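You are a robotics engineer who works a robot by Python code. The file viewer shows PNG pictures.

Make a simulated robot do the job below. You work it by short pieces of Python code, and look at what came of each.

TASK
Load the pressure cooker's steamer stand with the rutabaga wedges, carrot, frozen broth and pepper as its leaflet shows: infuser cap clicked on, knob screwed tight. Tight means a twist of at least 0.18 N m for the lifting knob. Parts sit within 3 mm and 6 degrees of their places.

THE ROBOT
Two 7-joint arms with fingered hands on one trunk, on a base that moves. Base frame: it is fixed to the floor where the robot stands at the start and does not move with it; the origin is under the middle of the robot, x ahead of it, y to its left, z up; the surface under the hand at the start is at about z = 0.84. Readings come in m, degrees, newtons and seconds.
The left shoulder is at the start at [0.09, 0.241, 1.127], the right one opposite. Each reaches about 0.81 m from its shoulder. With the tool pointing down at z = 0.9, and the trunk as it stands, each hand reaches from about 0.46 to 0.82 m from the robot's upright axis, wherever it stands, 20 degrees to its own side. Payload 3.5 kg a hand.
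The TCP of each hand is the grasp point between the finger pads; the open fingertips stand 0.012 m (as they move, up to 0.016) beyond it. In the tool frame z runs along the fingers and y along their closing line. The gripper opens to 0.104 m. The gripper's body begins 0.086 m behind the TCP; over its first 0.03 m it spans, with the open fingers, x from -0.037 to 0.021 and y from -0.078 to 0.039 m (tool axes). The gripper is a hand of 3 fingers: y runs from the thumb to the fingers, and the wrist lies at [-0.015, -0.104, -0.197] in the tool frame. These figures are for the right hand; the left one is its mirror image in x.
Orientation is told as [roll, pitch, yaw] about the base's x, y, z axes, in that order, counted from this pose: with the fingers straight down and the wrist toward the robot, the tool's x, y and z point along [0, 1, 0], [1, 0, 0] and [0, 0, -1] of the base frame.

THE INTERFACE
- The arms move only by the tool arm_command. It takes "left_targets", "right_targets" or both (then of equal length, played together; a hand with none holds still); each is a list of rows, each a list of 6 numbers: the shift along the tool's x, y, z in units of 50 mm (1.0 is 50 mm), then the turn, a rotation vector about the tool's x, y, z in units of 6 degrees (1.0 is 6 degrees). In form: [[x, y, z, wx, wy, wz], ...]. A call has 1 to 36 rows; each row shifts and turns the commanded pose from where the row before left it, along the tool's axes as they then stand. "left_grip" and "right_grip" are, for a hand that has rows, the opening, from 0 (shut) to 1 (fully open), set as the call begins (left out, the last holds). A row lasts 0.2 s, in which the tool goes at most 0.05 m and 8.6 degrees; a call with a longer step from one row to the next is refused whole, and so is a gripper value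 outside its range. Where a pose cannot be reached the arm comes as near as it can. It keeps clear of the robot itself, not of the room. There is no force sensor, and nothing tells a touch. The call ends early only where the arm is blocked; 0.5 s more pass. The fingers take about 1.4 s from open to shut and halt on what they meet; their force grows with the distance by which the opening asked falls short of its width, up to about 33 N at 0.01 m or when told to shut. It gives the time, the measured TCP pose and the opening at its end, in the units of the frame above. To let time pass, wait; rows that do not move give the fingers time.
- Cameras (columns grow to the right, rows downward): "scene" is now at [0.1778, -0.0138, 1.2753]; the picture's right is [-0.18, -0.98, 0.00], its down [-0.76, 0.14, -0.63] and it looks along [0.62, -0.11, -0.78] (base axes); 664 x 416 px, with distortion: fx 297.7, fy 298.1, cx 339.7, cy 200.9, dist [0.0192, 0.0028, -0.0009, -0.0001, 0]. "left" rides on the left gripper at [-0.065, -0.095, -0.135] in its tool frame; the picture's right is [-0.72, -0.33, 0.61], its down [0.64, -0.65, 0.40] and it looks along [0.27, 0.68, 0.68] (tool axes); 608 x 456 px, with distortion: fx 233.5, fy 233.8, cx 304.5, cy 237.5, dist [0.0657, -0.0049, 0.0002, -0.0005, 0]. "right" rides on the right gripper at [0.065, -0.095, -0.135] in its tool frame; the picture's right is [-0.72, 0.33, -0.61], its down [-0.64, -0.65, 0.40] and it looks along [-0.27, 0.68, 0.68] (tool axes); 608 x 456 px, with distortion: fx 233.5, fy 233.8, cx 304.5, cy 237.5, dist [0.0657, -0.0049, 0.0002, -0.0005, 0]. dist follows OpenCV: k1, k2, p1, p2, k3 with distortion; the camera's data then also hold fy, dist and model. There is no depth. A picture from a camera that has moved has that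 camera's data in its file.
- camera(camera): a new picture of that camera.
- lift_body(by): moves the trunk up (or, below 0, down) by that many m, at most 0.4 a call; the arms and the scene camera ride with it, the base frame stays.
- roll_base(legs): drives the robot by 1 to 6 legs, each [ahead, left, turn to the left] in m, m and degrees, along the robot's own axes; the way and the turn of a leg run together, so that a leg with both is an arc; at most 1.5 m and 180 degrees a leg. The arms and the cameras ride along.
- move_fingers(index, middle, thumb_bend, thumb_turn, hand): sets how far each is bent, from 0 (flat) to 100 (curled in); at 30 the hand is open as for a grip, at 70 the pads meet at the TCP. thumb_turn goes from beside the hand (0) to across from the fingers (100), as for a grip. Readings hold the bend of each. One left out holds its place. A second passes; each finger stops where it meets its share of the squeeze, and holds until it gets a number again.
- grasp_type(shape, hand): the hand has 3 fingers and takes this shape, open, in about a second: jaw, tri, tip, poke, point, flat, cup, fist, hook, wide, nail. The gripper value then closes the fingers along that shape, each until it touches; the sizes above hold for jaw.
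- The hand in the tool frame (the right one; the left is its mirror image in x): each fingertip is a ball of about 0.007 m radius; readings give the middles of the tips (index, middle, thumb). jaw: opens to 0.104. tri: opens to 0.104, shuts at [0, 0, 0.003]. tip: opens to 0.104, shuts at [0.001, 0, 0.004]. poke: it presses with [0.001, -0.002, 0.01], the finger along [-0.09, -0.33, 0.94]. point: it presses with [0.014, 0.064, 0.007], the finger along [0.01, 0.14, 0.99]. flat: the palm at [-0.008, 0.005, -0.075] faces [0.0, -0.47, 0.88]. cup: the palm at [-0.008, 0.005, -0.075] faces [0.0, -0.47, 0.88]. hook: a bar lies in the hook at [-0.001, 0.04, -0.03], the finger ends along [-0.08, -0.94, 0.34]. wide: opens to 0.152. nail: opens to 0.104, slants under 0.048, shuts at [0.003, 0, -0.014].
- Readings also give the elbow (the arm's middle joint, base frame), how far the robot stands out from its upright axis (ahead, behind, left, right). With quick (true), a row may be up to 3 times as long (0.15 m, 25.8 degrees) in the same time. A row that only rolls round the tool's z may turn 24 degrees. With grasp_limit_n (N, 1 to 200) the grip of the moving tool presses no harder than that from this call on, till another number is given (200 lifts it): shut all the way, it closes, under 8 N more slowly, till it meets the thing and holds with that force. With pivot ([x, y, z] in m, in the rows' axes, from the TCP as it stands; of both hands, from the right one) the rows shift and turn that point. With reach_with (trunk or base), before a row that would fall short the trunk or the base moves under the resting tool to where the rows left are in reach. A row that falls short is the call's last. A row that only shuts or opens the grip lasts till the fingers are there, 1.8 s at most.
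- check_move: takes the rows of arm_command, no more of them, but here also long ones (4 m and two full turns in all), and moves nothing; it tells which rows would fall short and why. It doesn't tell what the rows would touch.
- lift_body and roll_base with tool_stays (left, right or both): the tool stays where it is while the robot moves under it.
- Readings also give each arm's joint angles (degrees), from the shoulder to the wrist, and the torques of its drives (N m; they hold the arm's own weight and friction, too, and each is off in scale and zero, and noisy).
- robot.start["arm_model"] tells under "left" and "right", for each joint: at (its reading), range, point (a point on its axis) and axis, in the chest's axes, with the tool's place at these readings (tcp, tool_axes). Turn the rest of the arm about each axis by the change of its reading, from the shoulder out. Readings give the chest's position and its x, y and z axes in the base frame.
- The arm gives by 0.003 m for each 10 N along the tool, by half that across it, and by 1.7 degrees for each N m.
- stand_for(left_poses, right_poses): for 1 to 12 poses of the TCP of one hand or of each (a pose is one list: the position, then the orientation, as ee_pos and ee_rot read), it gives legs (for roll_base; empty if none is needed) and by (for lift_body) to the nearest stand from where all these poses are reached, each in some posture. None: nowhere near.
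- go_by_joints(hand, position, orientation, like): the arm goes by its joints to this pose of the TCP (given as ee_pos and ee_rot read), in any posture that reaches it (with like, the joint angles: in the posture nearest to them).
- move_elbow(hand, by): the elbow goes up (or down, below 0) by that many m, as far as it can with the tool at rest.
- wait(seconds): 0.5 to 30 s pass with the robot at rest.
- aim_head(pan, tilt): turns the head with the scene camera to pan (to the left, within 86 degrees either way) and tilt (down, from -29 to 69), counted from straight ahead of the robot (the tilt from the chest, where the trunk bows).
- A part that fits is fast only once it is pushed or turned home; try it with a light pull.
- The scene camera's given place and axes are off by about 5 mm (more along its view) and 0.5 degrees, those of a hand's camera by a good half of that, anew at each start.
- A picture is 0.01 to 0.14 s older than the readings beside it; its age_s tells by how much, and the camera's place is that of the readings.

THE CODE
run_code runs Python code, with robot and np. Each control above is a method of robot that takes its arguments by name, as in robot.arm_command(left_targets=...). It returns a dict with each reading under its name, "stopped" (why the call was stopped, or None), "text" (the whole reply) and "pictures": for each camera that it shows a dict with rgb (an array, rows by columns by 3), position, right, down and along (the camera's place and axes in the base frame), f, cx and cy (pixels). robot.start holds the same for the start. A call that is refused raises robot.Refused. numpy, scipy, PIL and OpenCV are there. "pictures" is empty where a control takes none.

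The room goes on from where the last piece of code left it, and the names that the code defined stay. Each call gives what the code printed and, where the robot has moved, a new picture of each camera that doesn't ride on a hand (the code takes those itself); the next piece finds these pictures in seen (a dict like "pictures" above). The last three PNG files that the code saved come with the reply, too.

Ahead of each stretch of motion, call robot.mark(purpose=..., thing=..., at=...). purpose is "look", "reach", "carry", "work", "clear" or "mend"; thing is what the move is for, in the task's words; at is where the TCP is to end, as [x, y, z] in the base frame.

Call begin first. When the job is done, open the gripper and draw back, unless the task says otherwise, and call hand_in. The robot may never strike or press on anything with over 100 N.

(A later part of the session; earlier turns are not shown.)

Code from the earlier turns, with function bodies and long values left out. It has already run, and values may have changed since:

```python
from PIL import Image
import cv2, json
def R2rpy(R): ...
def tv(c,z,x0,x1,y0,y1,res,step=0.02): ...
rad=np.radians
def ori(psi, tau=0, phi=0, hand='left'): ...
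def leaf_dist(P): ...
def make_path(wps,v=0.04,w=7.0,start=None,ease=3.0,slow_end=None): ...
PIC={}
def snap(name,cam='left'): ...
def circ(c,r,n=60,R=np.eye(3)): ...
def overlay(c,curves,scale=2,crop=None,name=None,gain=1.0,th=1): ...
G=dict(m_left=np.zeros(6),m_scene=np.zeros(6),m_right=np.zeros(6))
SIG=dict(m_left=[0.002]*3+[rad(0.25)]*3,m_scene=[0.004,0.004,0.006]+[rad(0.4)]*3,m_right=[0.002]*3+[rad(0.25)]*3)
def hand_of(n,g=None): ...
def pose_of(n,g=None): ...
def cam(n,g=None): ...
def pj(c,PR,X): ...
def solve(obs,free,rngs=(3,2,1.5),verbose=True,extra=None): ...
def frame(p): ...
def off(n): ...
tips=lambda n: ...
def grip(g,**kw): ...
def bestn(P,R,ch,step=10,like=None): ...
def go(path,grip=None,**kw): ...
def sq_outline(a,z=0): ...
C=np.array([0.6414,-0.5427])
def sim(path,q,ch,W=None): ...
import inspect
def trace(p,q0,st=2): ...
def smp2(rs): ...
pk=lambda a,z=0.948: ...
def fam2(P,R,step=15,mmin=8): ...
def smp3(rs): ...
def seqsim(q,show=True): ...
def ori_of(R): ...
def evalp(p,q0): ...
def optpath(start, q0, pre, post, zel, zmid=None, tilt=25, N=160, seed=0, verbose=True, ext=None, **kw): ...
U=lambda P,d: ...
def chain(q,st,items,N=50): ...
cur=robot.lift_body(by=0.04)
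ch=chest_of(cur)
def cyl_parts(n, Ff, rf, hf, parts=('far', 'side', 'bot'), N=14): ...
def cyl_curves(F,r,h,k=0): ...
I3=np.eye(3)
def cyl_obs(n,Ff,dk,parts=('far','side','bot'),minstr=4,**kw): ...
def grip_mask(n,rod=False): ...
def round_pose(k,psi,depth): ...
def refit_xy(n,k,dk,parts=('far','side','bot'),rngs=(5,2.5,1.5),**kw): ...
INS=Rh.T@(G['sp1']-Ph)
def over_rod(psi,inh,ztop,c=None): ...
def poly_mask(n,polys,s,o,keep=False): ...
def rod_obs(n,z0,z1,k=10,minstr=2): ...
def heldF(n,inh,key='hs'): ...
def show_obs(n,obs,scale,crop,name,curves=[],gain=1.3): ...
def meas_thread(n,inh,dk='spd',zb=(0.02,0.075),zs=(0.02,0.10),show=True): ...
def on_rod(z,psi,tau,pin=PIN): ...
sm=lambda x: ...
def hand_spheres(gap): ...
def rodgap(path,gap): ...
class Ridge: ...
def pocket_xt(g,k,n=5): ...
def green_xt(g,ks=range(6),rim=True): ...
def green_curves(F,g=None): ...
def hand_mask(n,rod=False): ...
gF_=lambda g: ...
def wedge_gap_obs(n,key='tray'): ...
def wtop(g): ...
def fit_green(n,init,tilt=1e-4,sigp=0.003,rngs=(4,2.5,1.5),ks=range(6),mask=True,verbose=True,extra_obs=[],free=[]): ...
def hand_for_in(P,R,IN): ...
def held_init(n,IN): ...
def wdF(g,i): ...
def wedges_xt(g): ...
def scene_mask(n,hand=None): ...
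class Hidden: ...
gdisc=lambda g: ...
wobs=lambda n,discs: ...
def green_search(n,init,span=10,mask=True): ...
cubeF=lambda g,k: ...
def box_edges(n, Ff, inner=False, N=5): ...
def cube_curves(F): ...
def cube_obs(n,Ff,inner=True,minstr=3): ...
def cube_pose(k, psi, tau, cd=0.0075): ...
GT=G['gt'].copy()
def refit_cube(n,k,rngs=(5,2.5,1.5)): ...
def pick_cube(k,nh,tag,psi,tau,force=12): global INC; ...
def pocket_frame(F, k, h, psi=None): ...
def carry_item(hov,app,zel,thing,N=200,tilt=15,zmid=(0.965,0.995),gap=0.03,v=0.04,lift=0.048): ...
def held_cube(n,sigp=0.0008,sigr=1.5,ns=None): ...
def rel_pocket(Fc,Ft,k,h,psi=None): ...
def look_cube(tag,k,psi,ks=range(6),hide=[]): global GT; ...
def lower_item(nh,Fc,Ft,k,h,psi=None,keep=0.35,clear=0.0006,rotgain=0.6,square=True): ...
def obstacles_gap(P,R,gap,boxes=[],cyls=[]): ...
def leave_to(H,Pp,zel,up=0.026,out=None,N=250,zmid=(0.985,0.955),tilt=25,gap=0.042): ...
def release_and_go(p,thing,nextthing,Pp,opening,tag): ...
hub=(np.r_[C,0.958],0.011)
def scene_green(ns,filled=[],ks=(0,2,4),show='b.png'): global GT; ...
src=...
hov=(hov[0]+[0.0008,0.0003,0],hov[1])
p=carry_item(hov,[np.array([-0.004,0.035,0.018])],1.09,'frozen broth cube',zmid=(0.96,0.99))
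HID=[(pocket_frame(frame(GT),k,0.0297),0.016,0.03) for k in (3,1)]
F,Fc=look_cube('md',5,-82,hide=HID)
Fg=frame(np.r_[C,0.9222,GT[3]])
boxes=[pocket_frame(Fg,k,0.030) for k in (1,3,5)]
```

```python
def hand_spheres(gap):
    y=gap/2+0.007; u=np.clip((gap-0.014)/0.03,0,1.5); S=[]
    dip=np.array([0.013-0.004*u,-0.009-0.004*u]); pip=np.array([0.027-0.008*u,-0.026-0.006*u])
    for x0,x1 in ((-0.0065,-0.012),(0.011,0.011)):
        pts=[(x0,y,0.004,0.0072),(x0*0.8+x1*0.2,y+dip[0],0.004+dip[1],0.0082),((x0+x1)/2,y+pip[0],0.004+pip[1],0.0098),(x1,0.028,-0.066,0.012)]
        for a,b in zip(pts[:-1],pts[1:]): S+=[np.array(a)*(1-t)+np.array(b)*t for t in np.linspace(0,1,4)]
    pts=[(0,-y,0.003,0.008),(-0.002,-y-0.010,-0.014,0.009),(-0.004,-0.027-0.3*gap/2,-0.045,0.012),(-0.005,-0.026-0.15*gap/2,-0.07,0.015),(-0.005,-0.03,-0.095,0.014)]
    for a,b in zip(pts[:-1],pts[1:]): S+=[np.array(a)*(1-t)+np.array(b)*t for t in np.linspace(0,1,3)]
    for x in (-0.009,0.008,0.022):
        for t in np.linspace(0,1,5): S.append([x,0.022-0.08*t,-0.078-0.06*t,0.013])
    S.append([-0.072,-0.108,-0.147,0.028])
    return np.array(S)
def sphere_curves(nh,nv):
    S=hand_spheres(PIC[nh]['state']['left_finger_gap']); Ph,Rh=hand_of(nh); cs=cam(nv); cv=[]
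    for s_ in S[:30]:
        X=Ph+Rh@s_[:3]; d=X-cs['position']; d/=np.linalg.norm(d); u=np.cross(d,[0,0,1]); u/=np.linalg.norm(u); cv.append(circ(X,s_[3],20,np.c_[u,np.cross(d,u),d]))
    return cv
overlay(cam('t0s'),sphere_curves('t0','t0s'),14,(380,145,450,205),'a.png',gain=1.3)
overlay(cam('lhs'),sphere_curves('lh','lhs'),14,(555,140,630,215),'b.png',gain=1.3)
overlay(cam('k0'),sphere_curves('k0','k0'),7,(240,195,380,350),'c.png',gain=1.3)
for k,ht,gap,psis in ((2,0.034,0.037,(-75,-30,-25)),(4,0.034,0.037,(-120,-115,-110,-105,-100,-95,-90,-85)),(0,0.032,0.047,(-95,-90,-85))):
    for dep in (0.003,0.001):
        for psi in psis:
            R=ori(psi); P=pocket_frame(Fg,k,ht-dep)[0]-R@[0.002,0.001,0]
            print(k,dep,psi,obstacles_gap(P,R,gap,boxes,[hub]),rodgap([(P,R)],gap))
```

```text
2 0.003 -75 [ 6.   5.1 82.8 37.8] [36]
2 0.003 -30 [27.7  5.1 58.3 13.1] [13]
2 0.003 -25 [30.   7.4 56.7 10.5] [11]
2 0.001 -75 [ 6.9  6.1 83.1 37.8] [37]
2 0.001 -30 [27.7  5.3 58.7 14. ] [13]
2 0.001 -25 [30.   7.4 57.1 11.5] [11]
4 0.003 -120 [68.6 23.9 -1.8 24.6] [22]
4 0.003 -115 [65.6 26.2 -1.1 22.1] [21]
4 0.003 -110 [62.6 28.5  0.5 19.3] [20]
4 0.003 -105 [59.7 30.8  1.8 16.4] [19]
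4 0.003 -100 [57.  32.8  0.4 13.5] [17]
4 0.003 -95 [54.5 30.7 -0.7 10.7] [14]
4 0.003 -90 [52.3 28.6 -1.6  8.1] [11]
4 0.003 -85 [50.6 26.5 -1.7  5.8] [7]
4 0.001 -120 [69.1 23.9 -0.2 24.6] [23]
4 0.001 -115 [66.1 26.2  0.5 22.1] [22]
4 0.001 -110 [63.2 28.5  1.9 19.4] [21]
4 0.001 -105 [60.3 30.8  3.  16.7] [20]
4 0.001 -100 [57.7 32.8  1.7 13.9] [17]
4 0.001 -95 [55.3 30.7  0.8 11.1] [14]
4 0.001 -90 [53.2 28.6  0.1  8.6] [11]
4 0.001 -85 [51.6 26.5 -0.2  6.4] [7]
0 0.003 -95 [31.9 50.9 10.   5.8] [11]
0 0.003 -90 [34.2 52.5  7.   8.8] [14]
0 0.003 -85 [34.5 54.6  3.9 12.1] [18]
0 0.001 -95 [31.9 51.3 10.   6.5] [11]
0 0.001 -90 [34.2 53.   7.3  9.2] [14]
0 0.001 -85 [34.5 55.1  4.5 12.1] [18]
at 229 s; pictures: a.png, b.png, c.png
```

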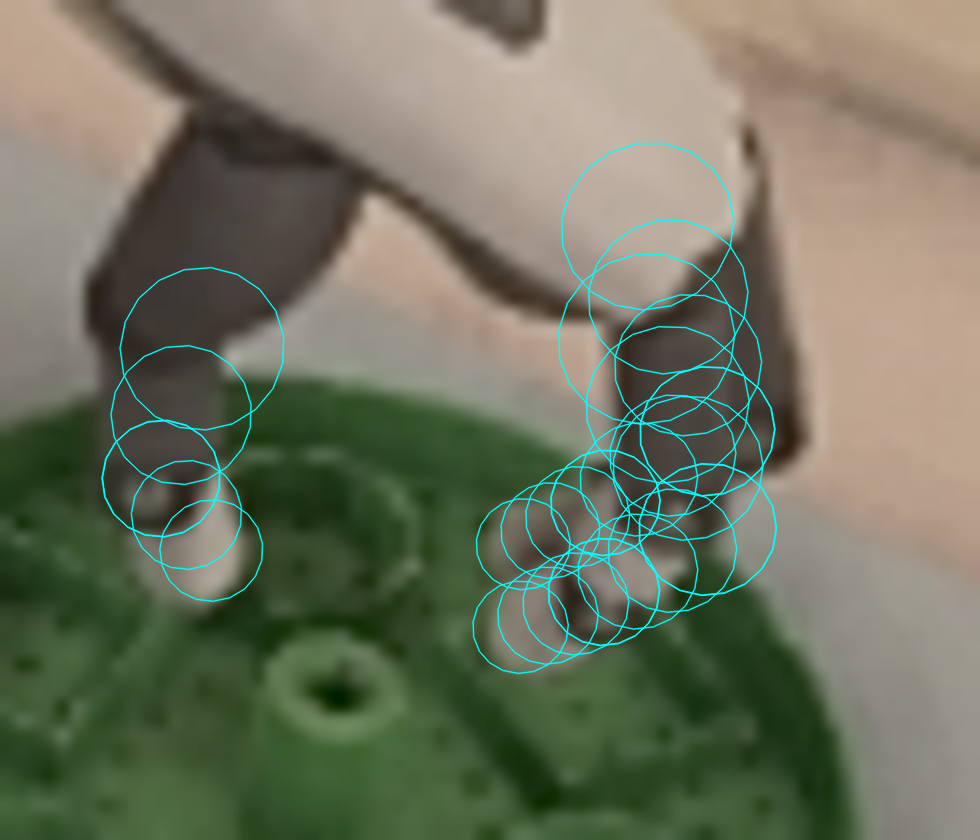

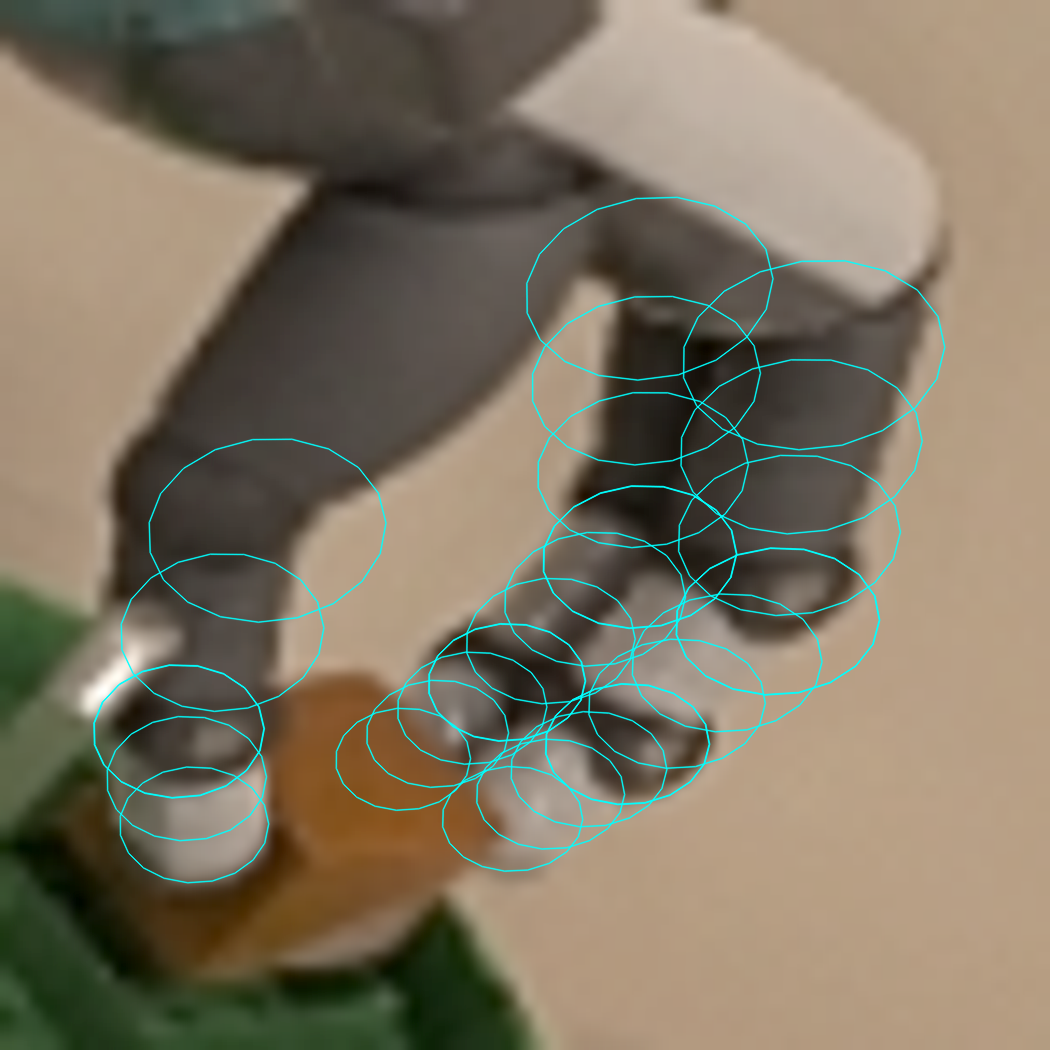

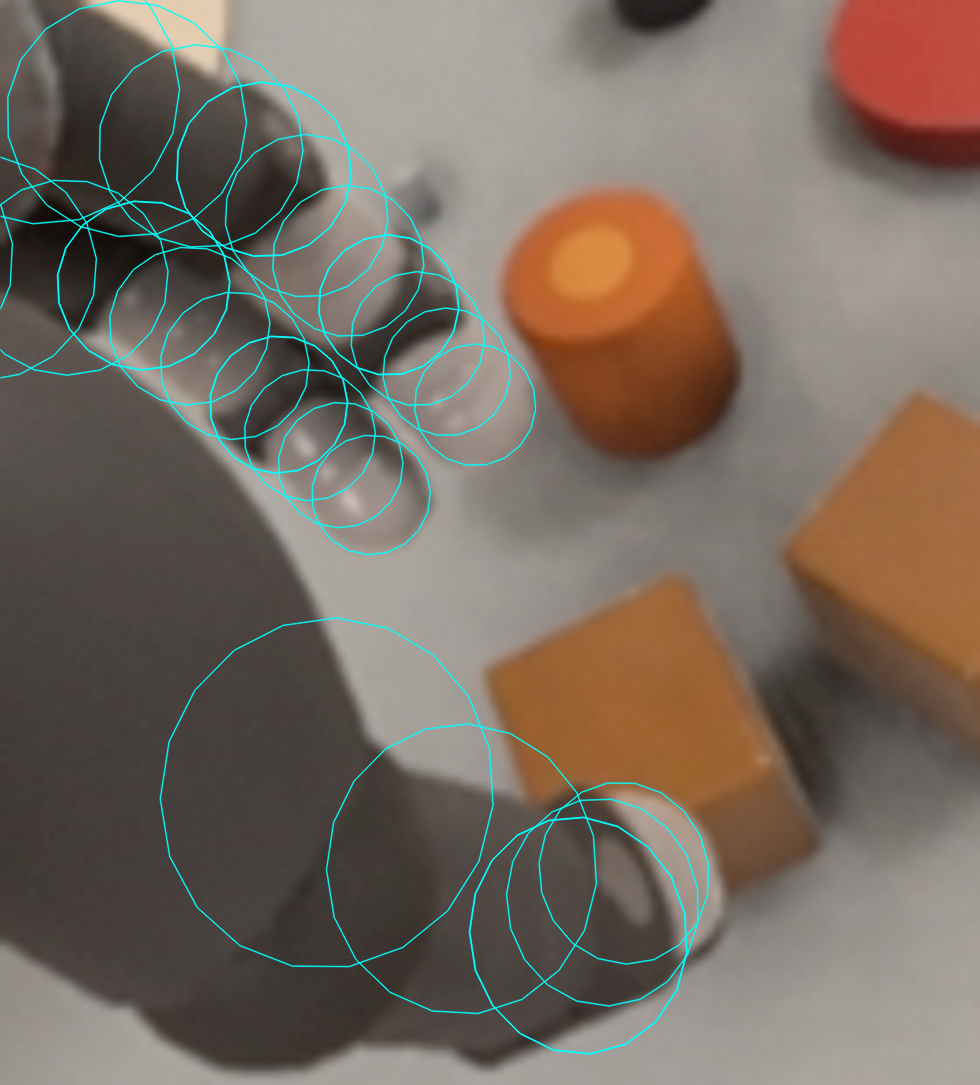

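```python
src=inspect.getsource(optpath).replace("+max(0,0.11-ld)*300","+max(0,0.11-ld)*300+max(0,0.075-leaf_dist(np.vstack([a[0]+HL@a[1].T for a in p])).min())*600"); HL=np.array([[-0.072,-0.108,-0.147],[0,0.05,-0.04],[0,0.03,-0.09],[0,0,0.03]]); exec(src); OPTSRC=src
G['car1'][2]=G['car2'][2]=0.8853
Pp,Rp=round_pose('car2',-100,0.002); H=(Pp+[0,0,0.04],Rp)
p=leave_to(H,Pp,1.08,up=0.024,out=[np.array([-0.006,0.04,0.038])],gap=0.04,N=150,zmid=(0.975,0.95),tilt=15)
print(obstacles_gap(Pp,Rp,0.042,[],[(G['knob'],0.023)]), leaf_dist(np.vstack([a[0]+HL@a[1].T for a in p])).min())
release_and_go(p,'frozen broth cube','carrot',Pp,0.39,'m'); snap('n0'); snap('n0s','scene'); grip_mask('n0')
refit_xy('n0','car2','card'); overlay(cam('n0'),cyl_curves((G['car2'],I3),*G['card'])+tips('n0'),5,(230,200,470,440),'a.png',gain=1.3)
FILL=[(k,0.015,0.0297) for k in (1,3,5)]; scene_green('n0s',FILL)
overlay(cam('mr'),tips('mr'),7,(250,220,400,360),'c.png',gain=1.3)
```

```text
cost 16.3 rows 11 [ -7.  48.   0. 127.  72. -75. -40.] m17 step 8 leaf 0.138 Ez 1.062 [0 0 0 0 0 0 0 0 0 0]
rod gap [ 33  42  34  48  84 121 157 194 226 244] z [0.958 0.977 0.988 0.986 0.978 0.968 0.955 0.943 0.932 0.925 0.923]
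reach 11 rows end [ -7.  48.   0. 127.  72. -75. -40.] margin 17 (j4) err 0.000 arm-leaflet 0.136 hand-leaflet 0.077 elbow zmin 1.05 elbow r 0.41 min|j6| 74
[-2.9] 0.0670504998530952
t 230.3 stopped None pos [ 0.5829 -0.5512  0.9516] dP(mm) [-0.8 -0.5  0.3] dR [0.06 0.1  0.01] gap 0.0391 bend [54.0, 54.0, 55.0, 100.0]
   q [43.2, 20.0, -26.0, 83.5, 46.8, -76.1, -22.5] elbow [0.4133, -0.226, 1.0696] chest z 1.2793 tq [11.67, 0.8, 4.09, 3.67, 0.35, 0.53, 0.07]
t 233.0 stopped None pos [ 0.4306 -0.33    0.9234] dP(mm) [-0.3  0.9  0.1] dR [ 0.2  -0.03 -0.1 ] gap 0.0397 bend [54.0, 54.0, 55.0, 100.0]
   q [-6.8, 47.3, 0.1, 126.9, 71.5, -75.6, -40.0] elbow [0.3086, 0.0005, 1.071] chest z 1.2795 tq [3.12, 5.87, 4.43, 2.61, 0.5, 0.42, 0.01]
car2 shift mm [-0.   1.  -0.1] n 23 rms 0.26
green yaw -112.6 tilt [-0.3 -0.2] [ 0.6413 -0.5427  0.9223]
at 233 s; pictures: scene, a.png, b.png, c.png
```

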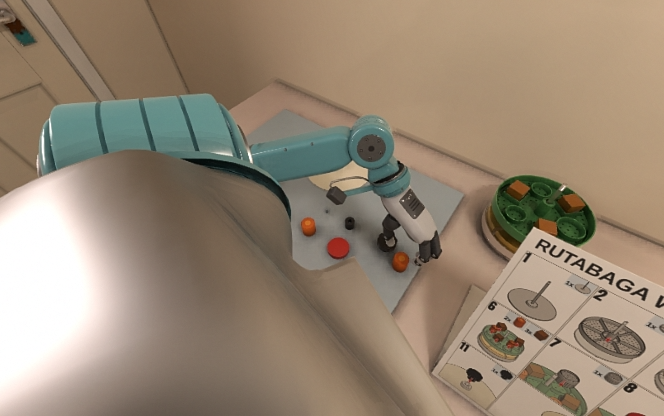

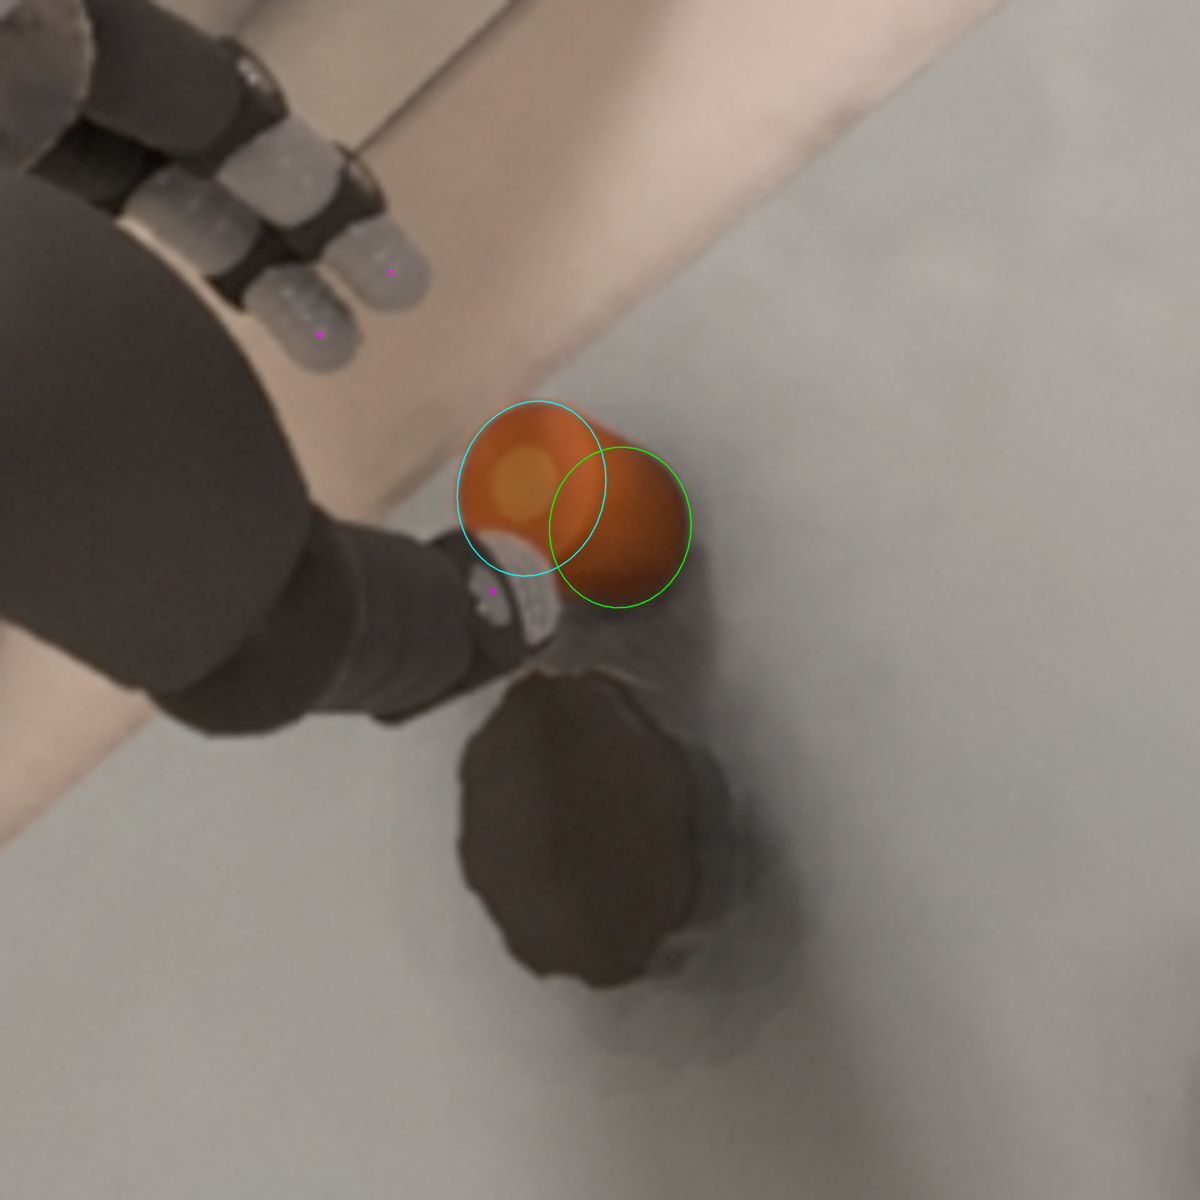

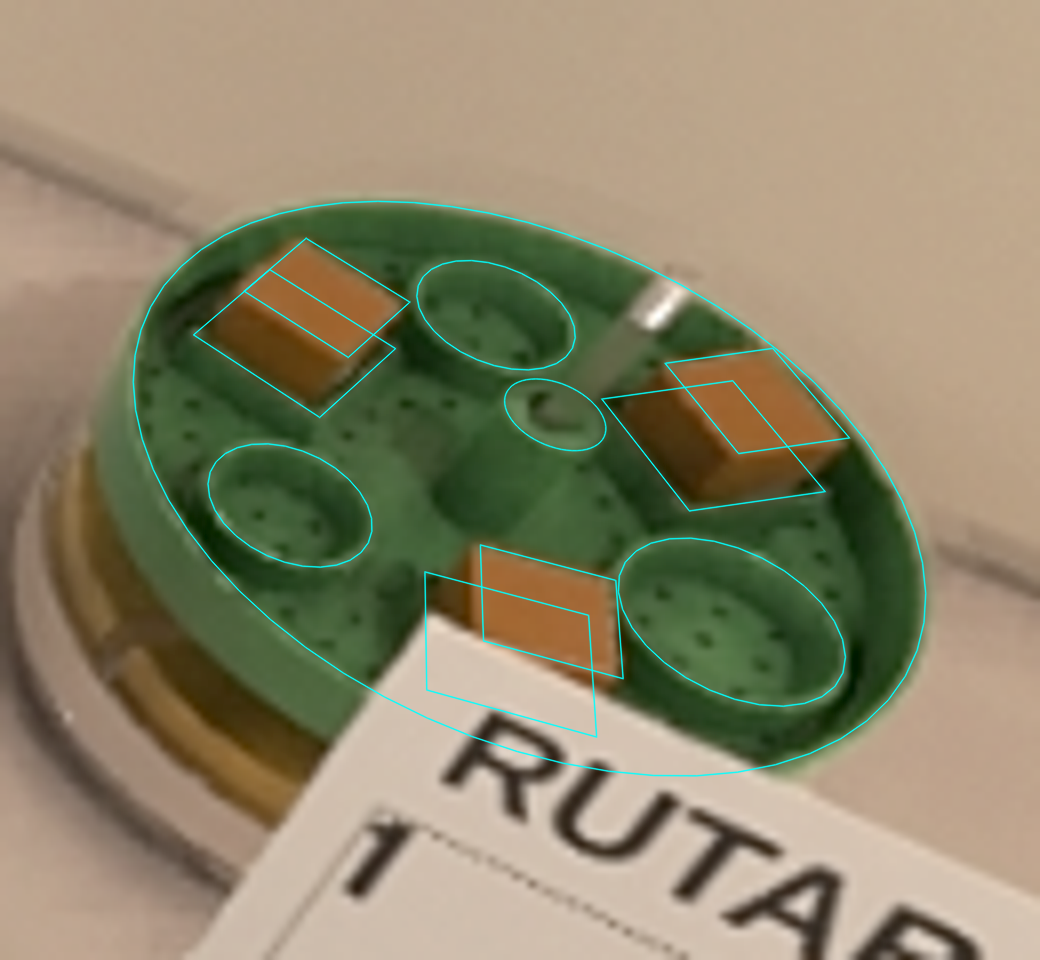

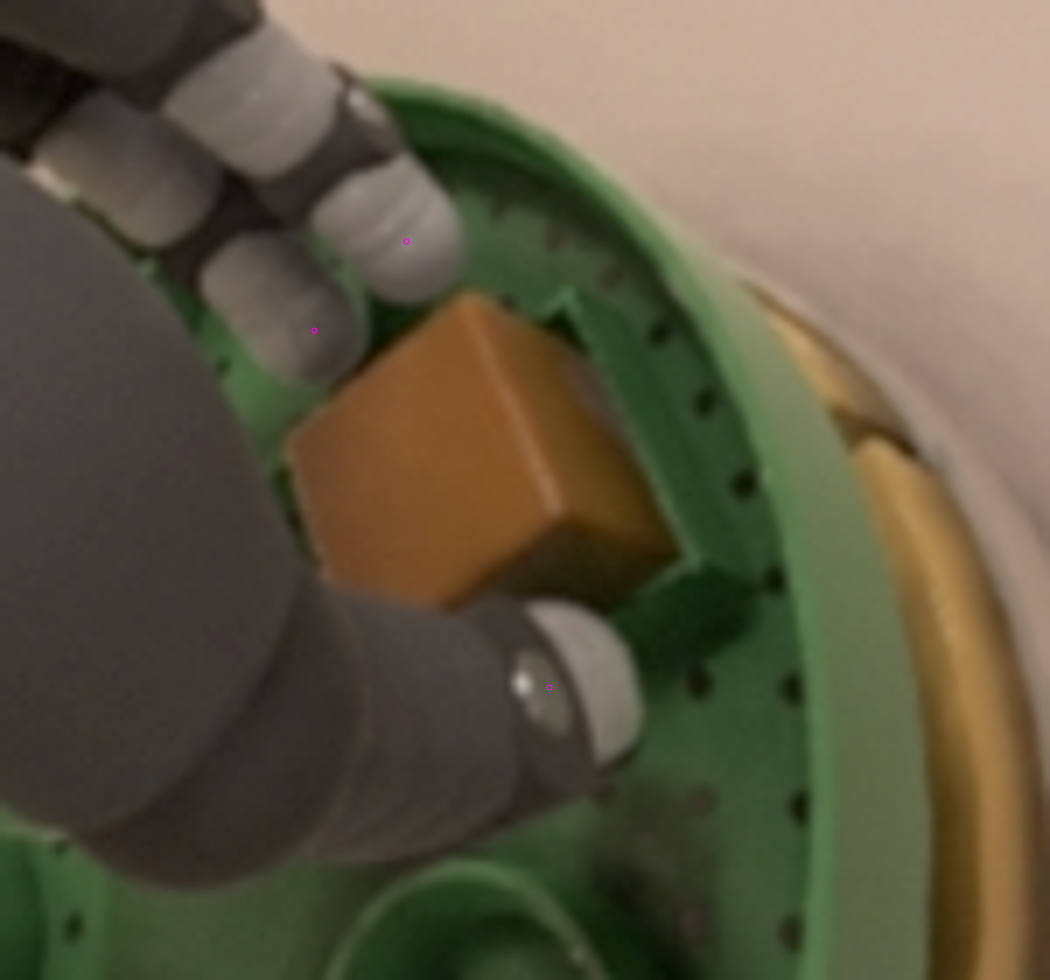

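```python
for psi in (-100,-90,-80,-70,-60):
    Pp,Rp=round_pose('car2',psi,0.002); p=make_path([(Pp,Rp)],v=0.018,w=5)
    print(psi,obstacles_gap(Pp,Rp,0.040,[],[(G['knob'],0.023)]),min(obstacles_gap(*a,0.040,[],[(G['knob'],0.023)])[0] for a in p),np.round(sim(p,cur['left_joint angles'],ch)[-1]),leaf_dist(Pp+HL@Rp.T).min().round(3))
K=G['knob']; ims=[np.array(tv(cam(n),K[2],K[0]-0.04,K[0]+0.04,K[1]-0.04,K[1]+0.04,0.00016,0.01)) for n in ('n0','tp','s0')]
Image.fromarray((255*(np.hstack(ims)/255.)**(1/1.5)).astype(np.uint8)).save('a.png'); print(K)
```

```text
-100 [-2.7] -2.7 [ -9.  45.  -2. 122.  69. -72. -46.] 0.119
-90 [1.6] 1.6 [-13.  42.   0. 125.  62. -69. -36.] 0.123
-80 [6.3] 6.2 [-16.  39.   2. 129.  53. -68. -26.] 0.126
-70 [11.2] 10.5 [-18.  34.   3. 132.  44. -68. -17.] 0.13
-60 [16.1] 14.2 [-20.  29.   3. 134.  35. -70.  -8.] 0.134
[ 0.4606 -0.2904  0.8791]
at 233 s; pictures: a.png
```

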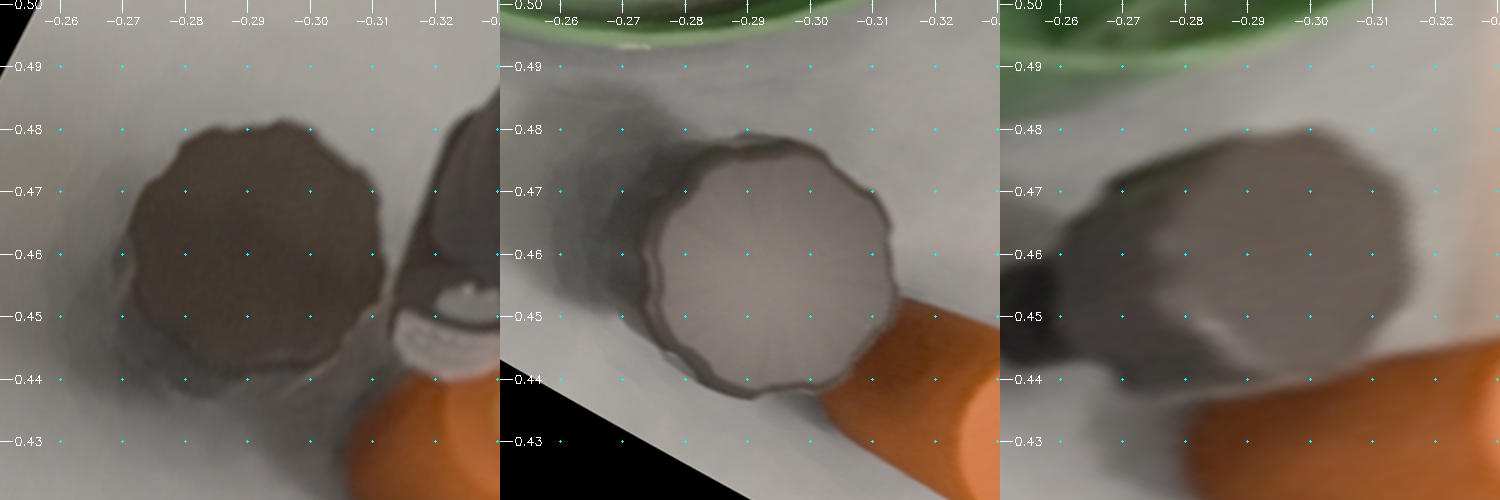

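```python
def pick_round(k,dk,nh,tag,psi,depth,thing,force,opening,gaprange,parts=('far','side','bot'),**kw):
    global INS
    Pp,Rp=round_pose(k,psi,depth); dP,dR=off(nh)
    robot.mark(purpose='reach',thing=thing,at=list(map(float,Pp)))
    go(make_path([(Pp+0.6*dP,Rp)],v=0.018,w=5),grip=opening); n=tag+'p'; snap(n); grip_mask(n); nn,rms=refit_xy(n,k,dk,parts,**kw)
    e=round_pose(k,psi,depth)[0]-hand_of(n)[0]; print('grasp offset mm',np.round(e*1000,1))
    overlay(cam(n),cyl_curves((G[k],I3),*G[dk])+tips(n),7,(240,210,410,370),'a.png',gain=1.3)
    if nn<12 or rms>0.7 or np.linalg.norm(e)>0.003: raise RuntimeError('look first')
    grip(0,grasp_limit_n=force); n=tag+'g'; snap(n); grip_mask(n); print(cur['left_fingertips']); refit_xy(n,k,dk,parts,rngs=(4,2,1.5),**kw)
    Ph,Rh=hand_of(n); INS=Rh.T@(G[k]-Ph); print('in hand',INS)
    overlay(cam(n),cyl_curves((G[k],I3),*G[dk])+tips(n),7,(240,210,410,370),'b.png',gain=1.3)
    if not gaprange[0]<cur['left_finger_gap']<gaprange[1]: raise RuntimeError('gap')
pick_round('car2','card','n0','n',-82,0.002,'carrot',9,0.39,(0.015,0.032))
```

```text
t 234.6 stopped None pos [ 0.431  -0.3308  0.8828] dP(mm) [ 0.1 -0.1 -0.4] dR [-0.  -0.  -0.1] gap 0.0397 bend [54.0, 54.0, 55.0, 100.0]
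   q [-15.2, 40.0, 1.3, 127.7, 55.2, -67.5, -27.9] elbow [0.2611, -0.0065, 1.0493] chest z 1.2795 tq [1.72, 4.83, 3.99, 3.44, 0.38, 0.53, 0.01]
car2 shift mm [-0.6 -0.6 -0.1] n 21 rms 0.52
grasp offset mm [-0.7 -0.3 -0.1]
t 236.1 stopped None pos [ 0.4307 -0.3308  0.8824] dP(mm) [-0.2 -0.1 -0.8] dR [ 0.11 -0.09 -0.2 ] gap 0.0242 bend [61.0, 61.0, 61.0, 100.0]
   q [-15.2, 40.0, 1.3, 127.7, 55.2, -67.5, -28.0] elbow [0.2611, -0.0065, 1.0493] chest z 1.2795 tq [2.17, 5.09, 4.31, 3.84, 0.41, 0.43, 0.02]
[[-0.0059, 0.0194, 0.0038], [0.011, 0.0184, 0.0034], [0.0005, -0.0192, 0.0026]]
car2 shift mm [ 0.6  0.9 -0. ] n 18 rms 0.29
in hand [ 0.0021  0.0004 -0.0021]
at 236 s; pictures: scene, a.png, b.png
```

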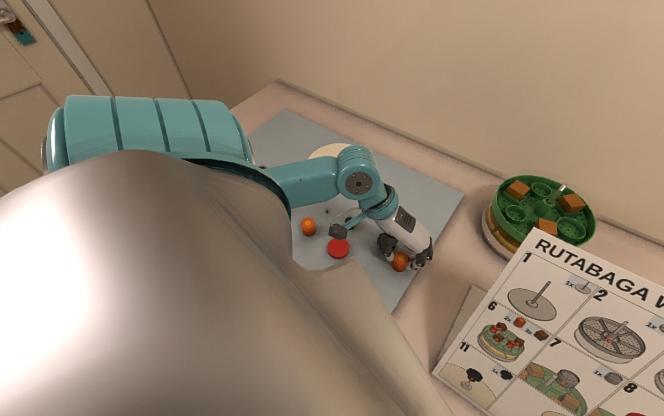

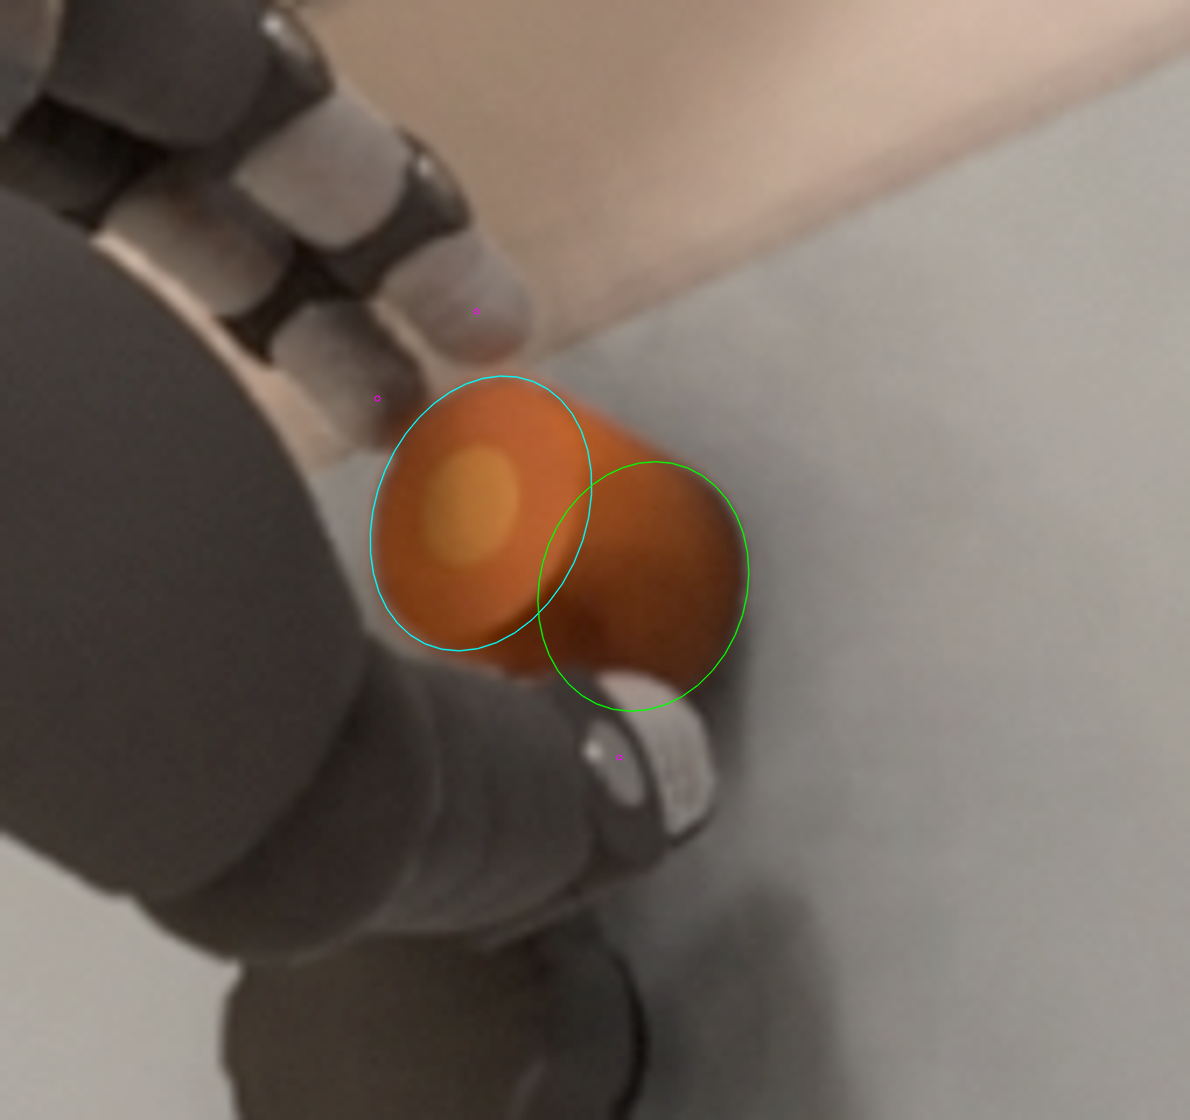

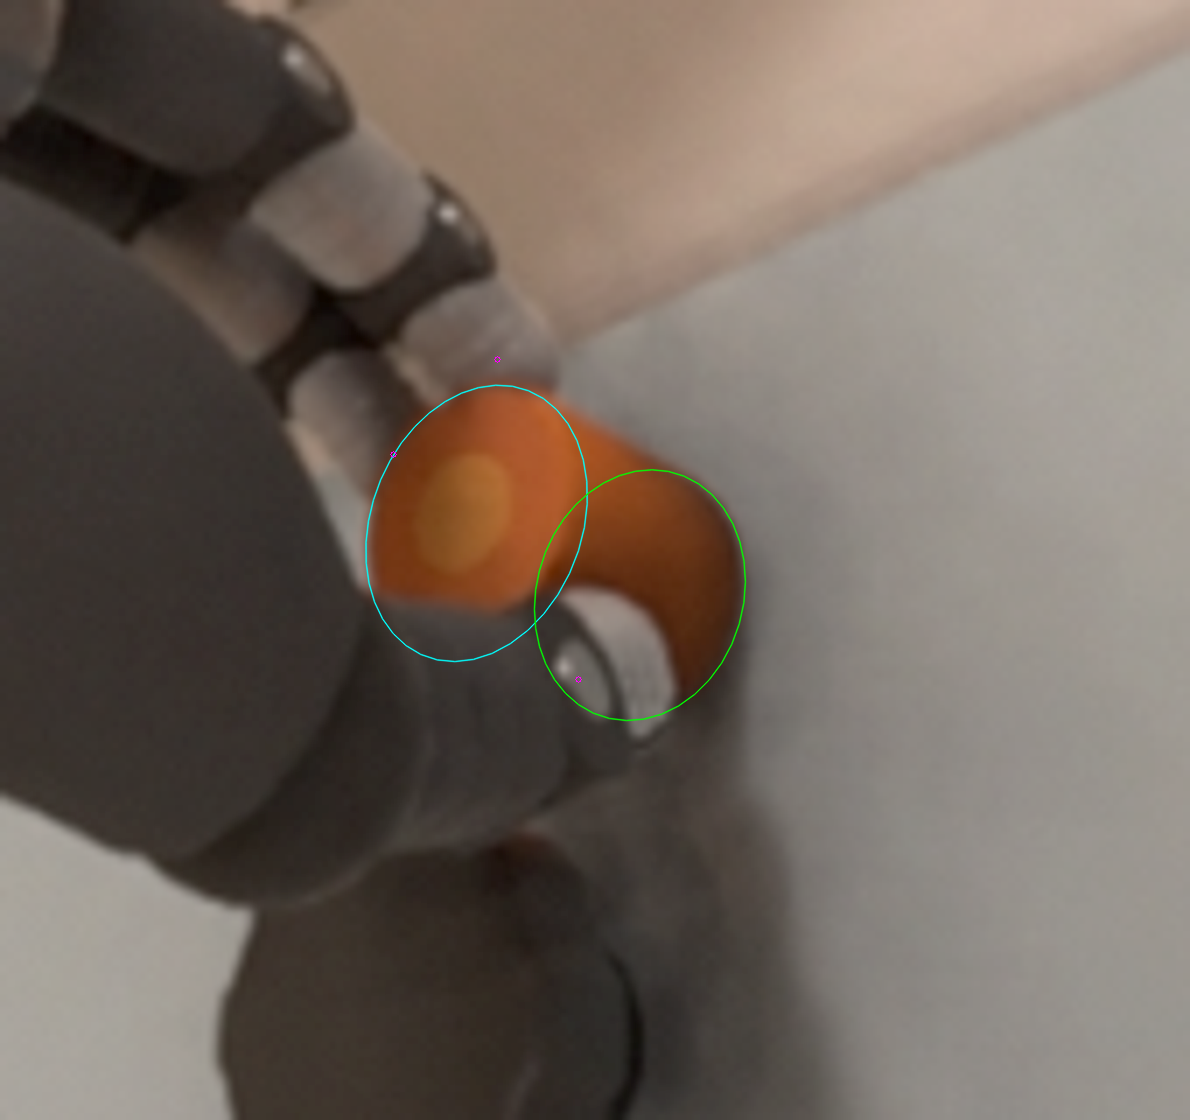

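```python
def mask_items(n,items):
    for Fi,a,h in items:
        X=(np.vstack([sq_outline(a,0.001),sq_outline(a,-h)]) if a>0 else np.vstack([circ([0,0,0.001],-a,16),circ([0,0,-h],-a,16)]))@Fi[1].T+Fi[0]
        cv2.fillConvexPoly(PIC[n]['mask'],cv2.convexHull(np.round(pj(PIC[n],pose_of(n),X)).astype(np.int32)),0)
def filled_items(F): return [(pocket_frame(F,k,h),(a+0.001)*(1 if k%2 else -1),h-0.011) for k,a,h in FILL]
def look_round(tag,k,dk,h,parts=('far','side','bot'),scene=True,tsig=2,**kw):
    global GT
    n,ns=tag,tag+'s'; hand_mask(n,rod=True); G['hs']=np.zeros(5); SIG['hs']=[0.0008,0.0008,0.0005,rad(tsig),rad(tsig)]; Fh=heldF(n,INS)
    mask_items(n,filled_items(frame(GT))+[(Fh(G),-G[dk][0]-0.002,G[dk][1])])
    F,obs=fit_green(n,green_search(n,GT.copy(),6,mask=False),tilt=0.03,mask=False,verbose=False,sigp=0.002); GT=G['gt'].copy()
    print([(o.name,len(r_),round(float(np.sqrt(np.mean(r_**2))*o.sig),2)) for o in obs for r_ in [o.res(G,pose_of(n))] if len(r_)])
    grip_mask(n,rod=True); o=cyl_obs(n,Fh,dk,parts,**kw); solve(o,['hs'],rngs=(3,2,1.5),verbose=False); Fc=Fh(G)
    print('held: slip mm',np.round(G['hs'][:3]*1000,1),'tilt',np.round(np.degrees(G['hs'][3:]),1),[(len(r_),round(float(np.sqrt(np.mean(r_**2))*x.sig),2)) for x in o for r_ in [x.res(G,pose_of(x.n))] if len(r_)])
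    print('bottom vs pocket mm',np.round((Fc[0]-h*Fc[1][:,2]-pocket_frame(F,k,0)[0])*1000,1),'off',np.round(off(n)[0]*1000,1))
    show_obs(n,obs+o,6,(240,210,460,410),'a.png',green_curves(F)+cyl_curves(Fc,*G[dk]))
    if ns in PIC: overlay(cam(ns),green_curves(F)+cyl_curves(Fc,*G[dk]),8,(480,140,620,260),'b.png',gain=1.3)
    return F,Fc
def hover_round(k,psi,h,clear):
    R=ori(psi); return pocket_frame(frame(np.r_[C,0.9223,GT[3]]),k,h+clear)[0]-R@INS+[0.0008,0.0003,0],R
hov=hover_round(4,-105,0.033,0.020); print(hov[0])
p=carry_item(hov,[np.array([-0.028,0.034,0.014])],1.10,'carrot',zmid=(0.955,0.98),tilt=0,N=60)
print([(round(float(np.linalg.norm(a[0][:2]-C)),3),round(float(a[0][2]-0.031-0.939),3)) for a in p])
go(p); snap('nh'); snap('nhs','scene'); print(cur['left_fingertips'])
F,Fc=look_round('nh',4,'card',0.033,chan=[0.8,-0.3,-0.5],pol=1)
```

```text
[ 0.6063 -0.497   0.9732]
cost 16.5 rows 11 [ 52.  26. -25.  71.  69. -87. -55.] m11 step 12 leaf 0.195 Ez 1.108 [ 0 -2 -7  0  0  0 -1  1  0  0]
rod gap [233 206 173 137 100  70  40  25  21] z [0.89  0.91  0.938 0.946 0.954 0.97  0.982 0.987 0.984 0.976 0.973]
carry 11 rows end [ 52.  26. -25.  71.  69. -87. -55.] margin 11 (j4) err 0.000 arm-leaflet 0.159 hand-leaflet 0.102 elbow zmin 1.05 elbow r 0.44 min|j6| 68
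[(0.299, -0.08), (0.298, -0.06), (0.288, -0.032), (0.257, -0.024), (0.22, -0.016), (0.184, -0.0), (0.147, 0.012), (0.114, 0.017), (0.082, 0.014), (0.064, 0.006), (0.058, 0.003)]
t 238.8 stopped None pos [ 0.6063 -0.4981  0.9747] dP(mm) [ 0.  -1.1  1.5] dR [ 0.19 -0.05  0.  ] gap 0.0244 bend [62.0, 61.0, 61.0, 100.0]
   q [51.6, 25.7, -25.2, 70.8, 68.3, -86.8, -54.4] elbow [0.4469, -0.2147, 1.1091] chest z 1.2796 tq [12.47, 2.33, 4.6, 3.46, 0.48, 0.42, 0.07]
[[-0.0062, 0.0183, 0.0042], [0.011, 0.0184, 0.0034], [0.0005, -0.0192, 0.0026]]
green centre [ 0.642  -0.5422  0.922 ] yaw -112.5 tilt [-0.51 -0.26]
[('ridge', 31, 0.55), ('rim', 34, 0.62), ('dots', 58, 0.41)]
held: slip mm [ 0.1 -0.4  0.1] tilt [-2.2 -0.2] [(20, 0.23)]
bottom vs pocket mm [-0.1 -1.7 21.5] off [ 0.6  0.7 -0.7]
at 239 s; pictures: scene, a.png, b.png
```

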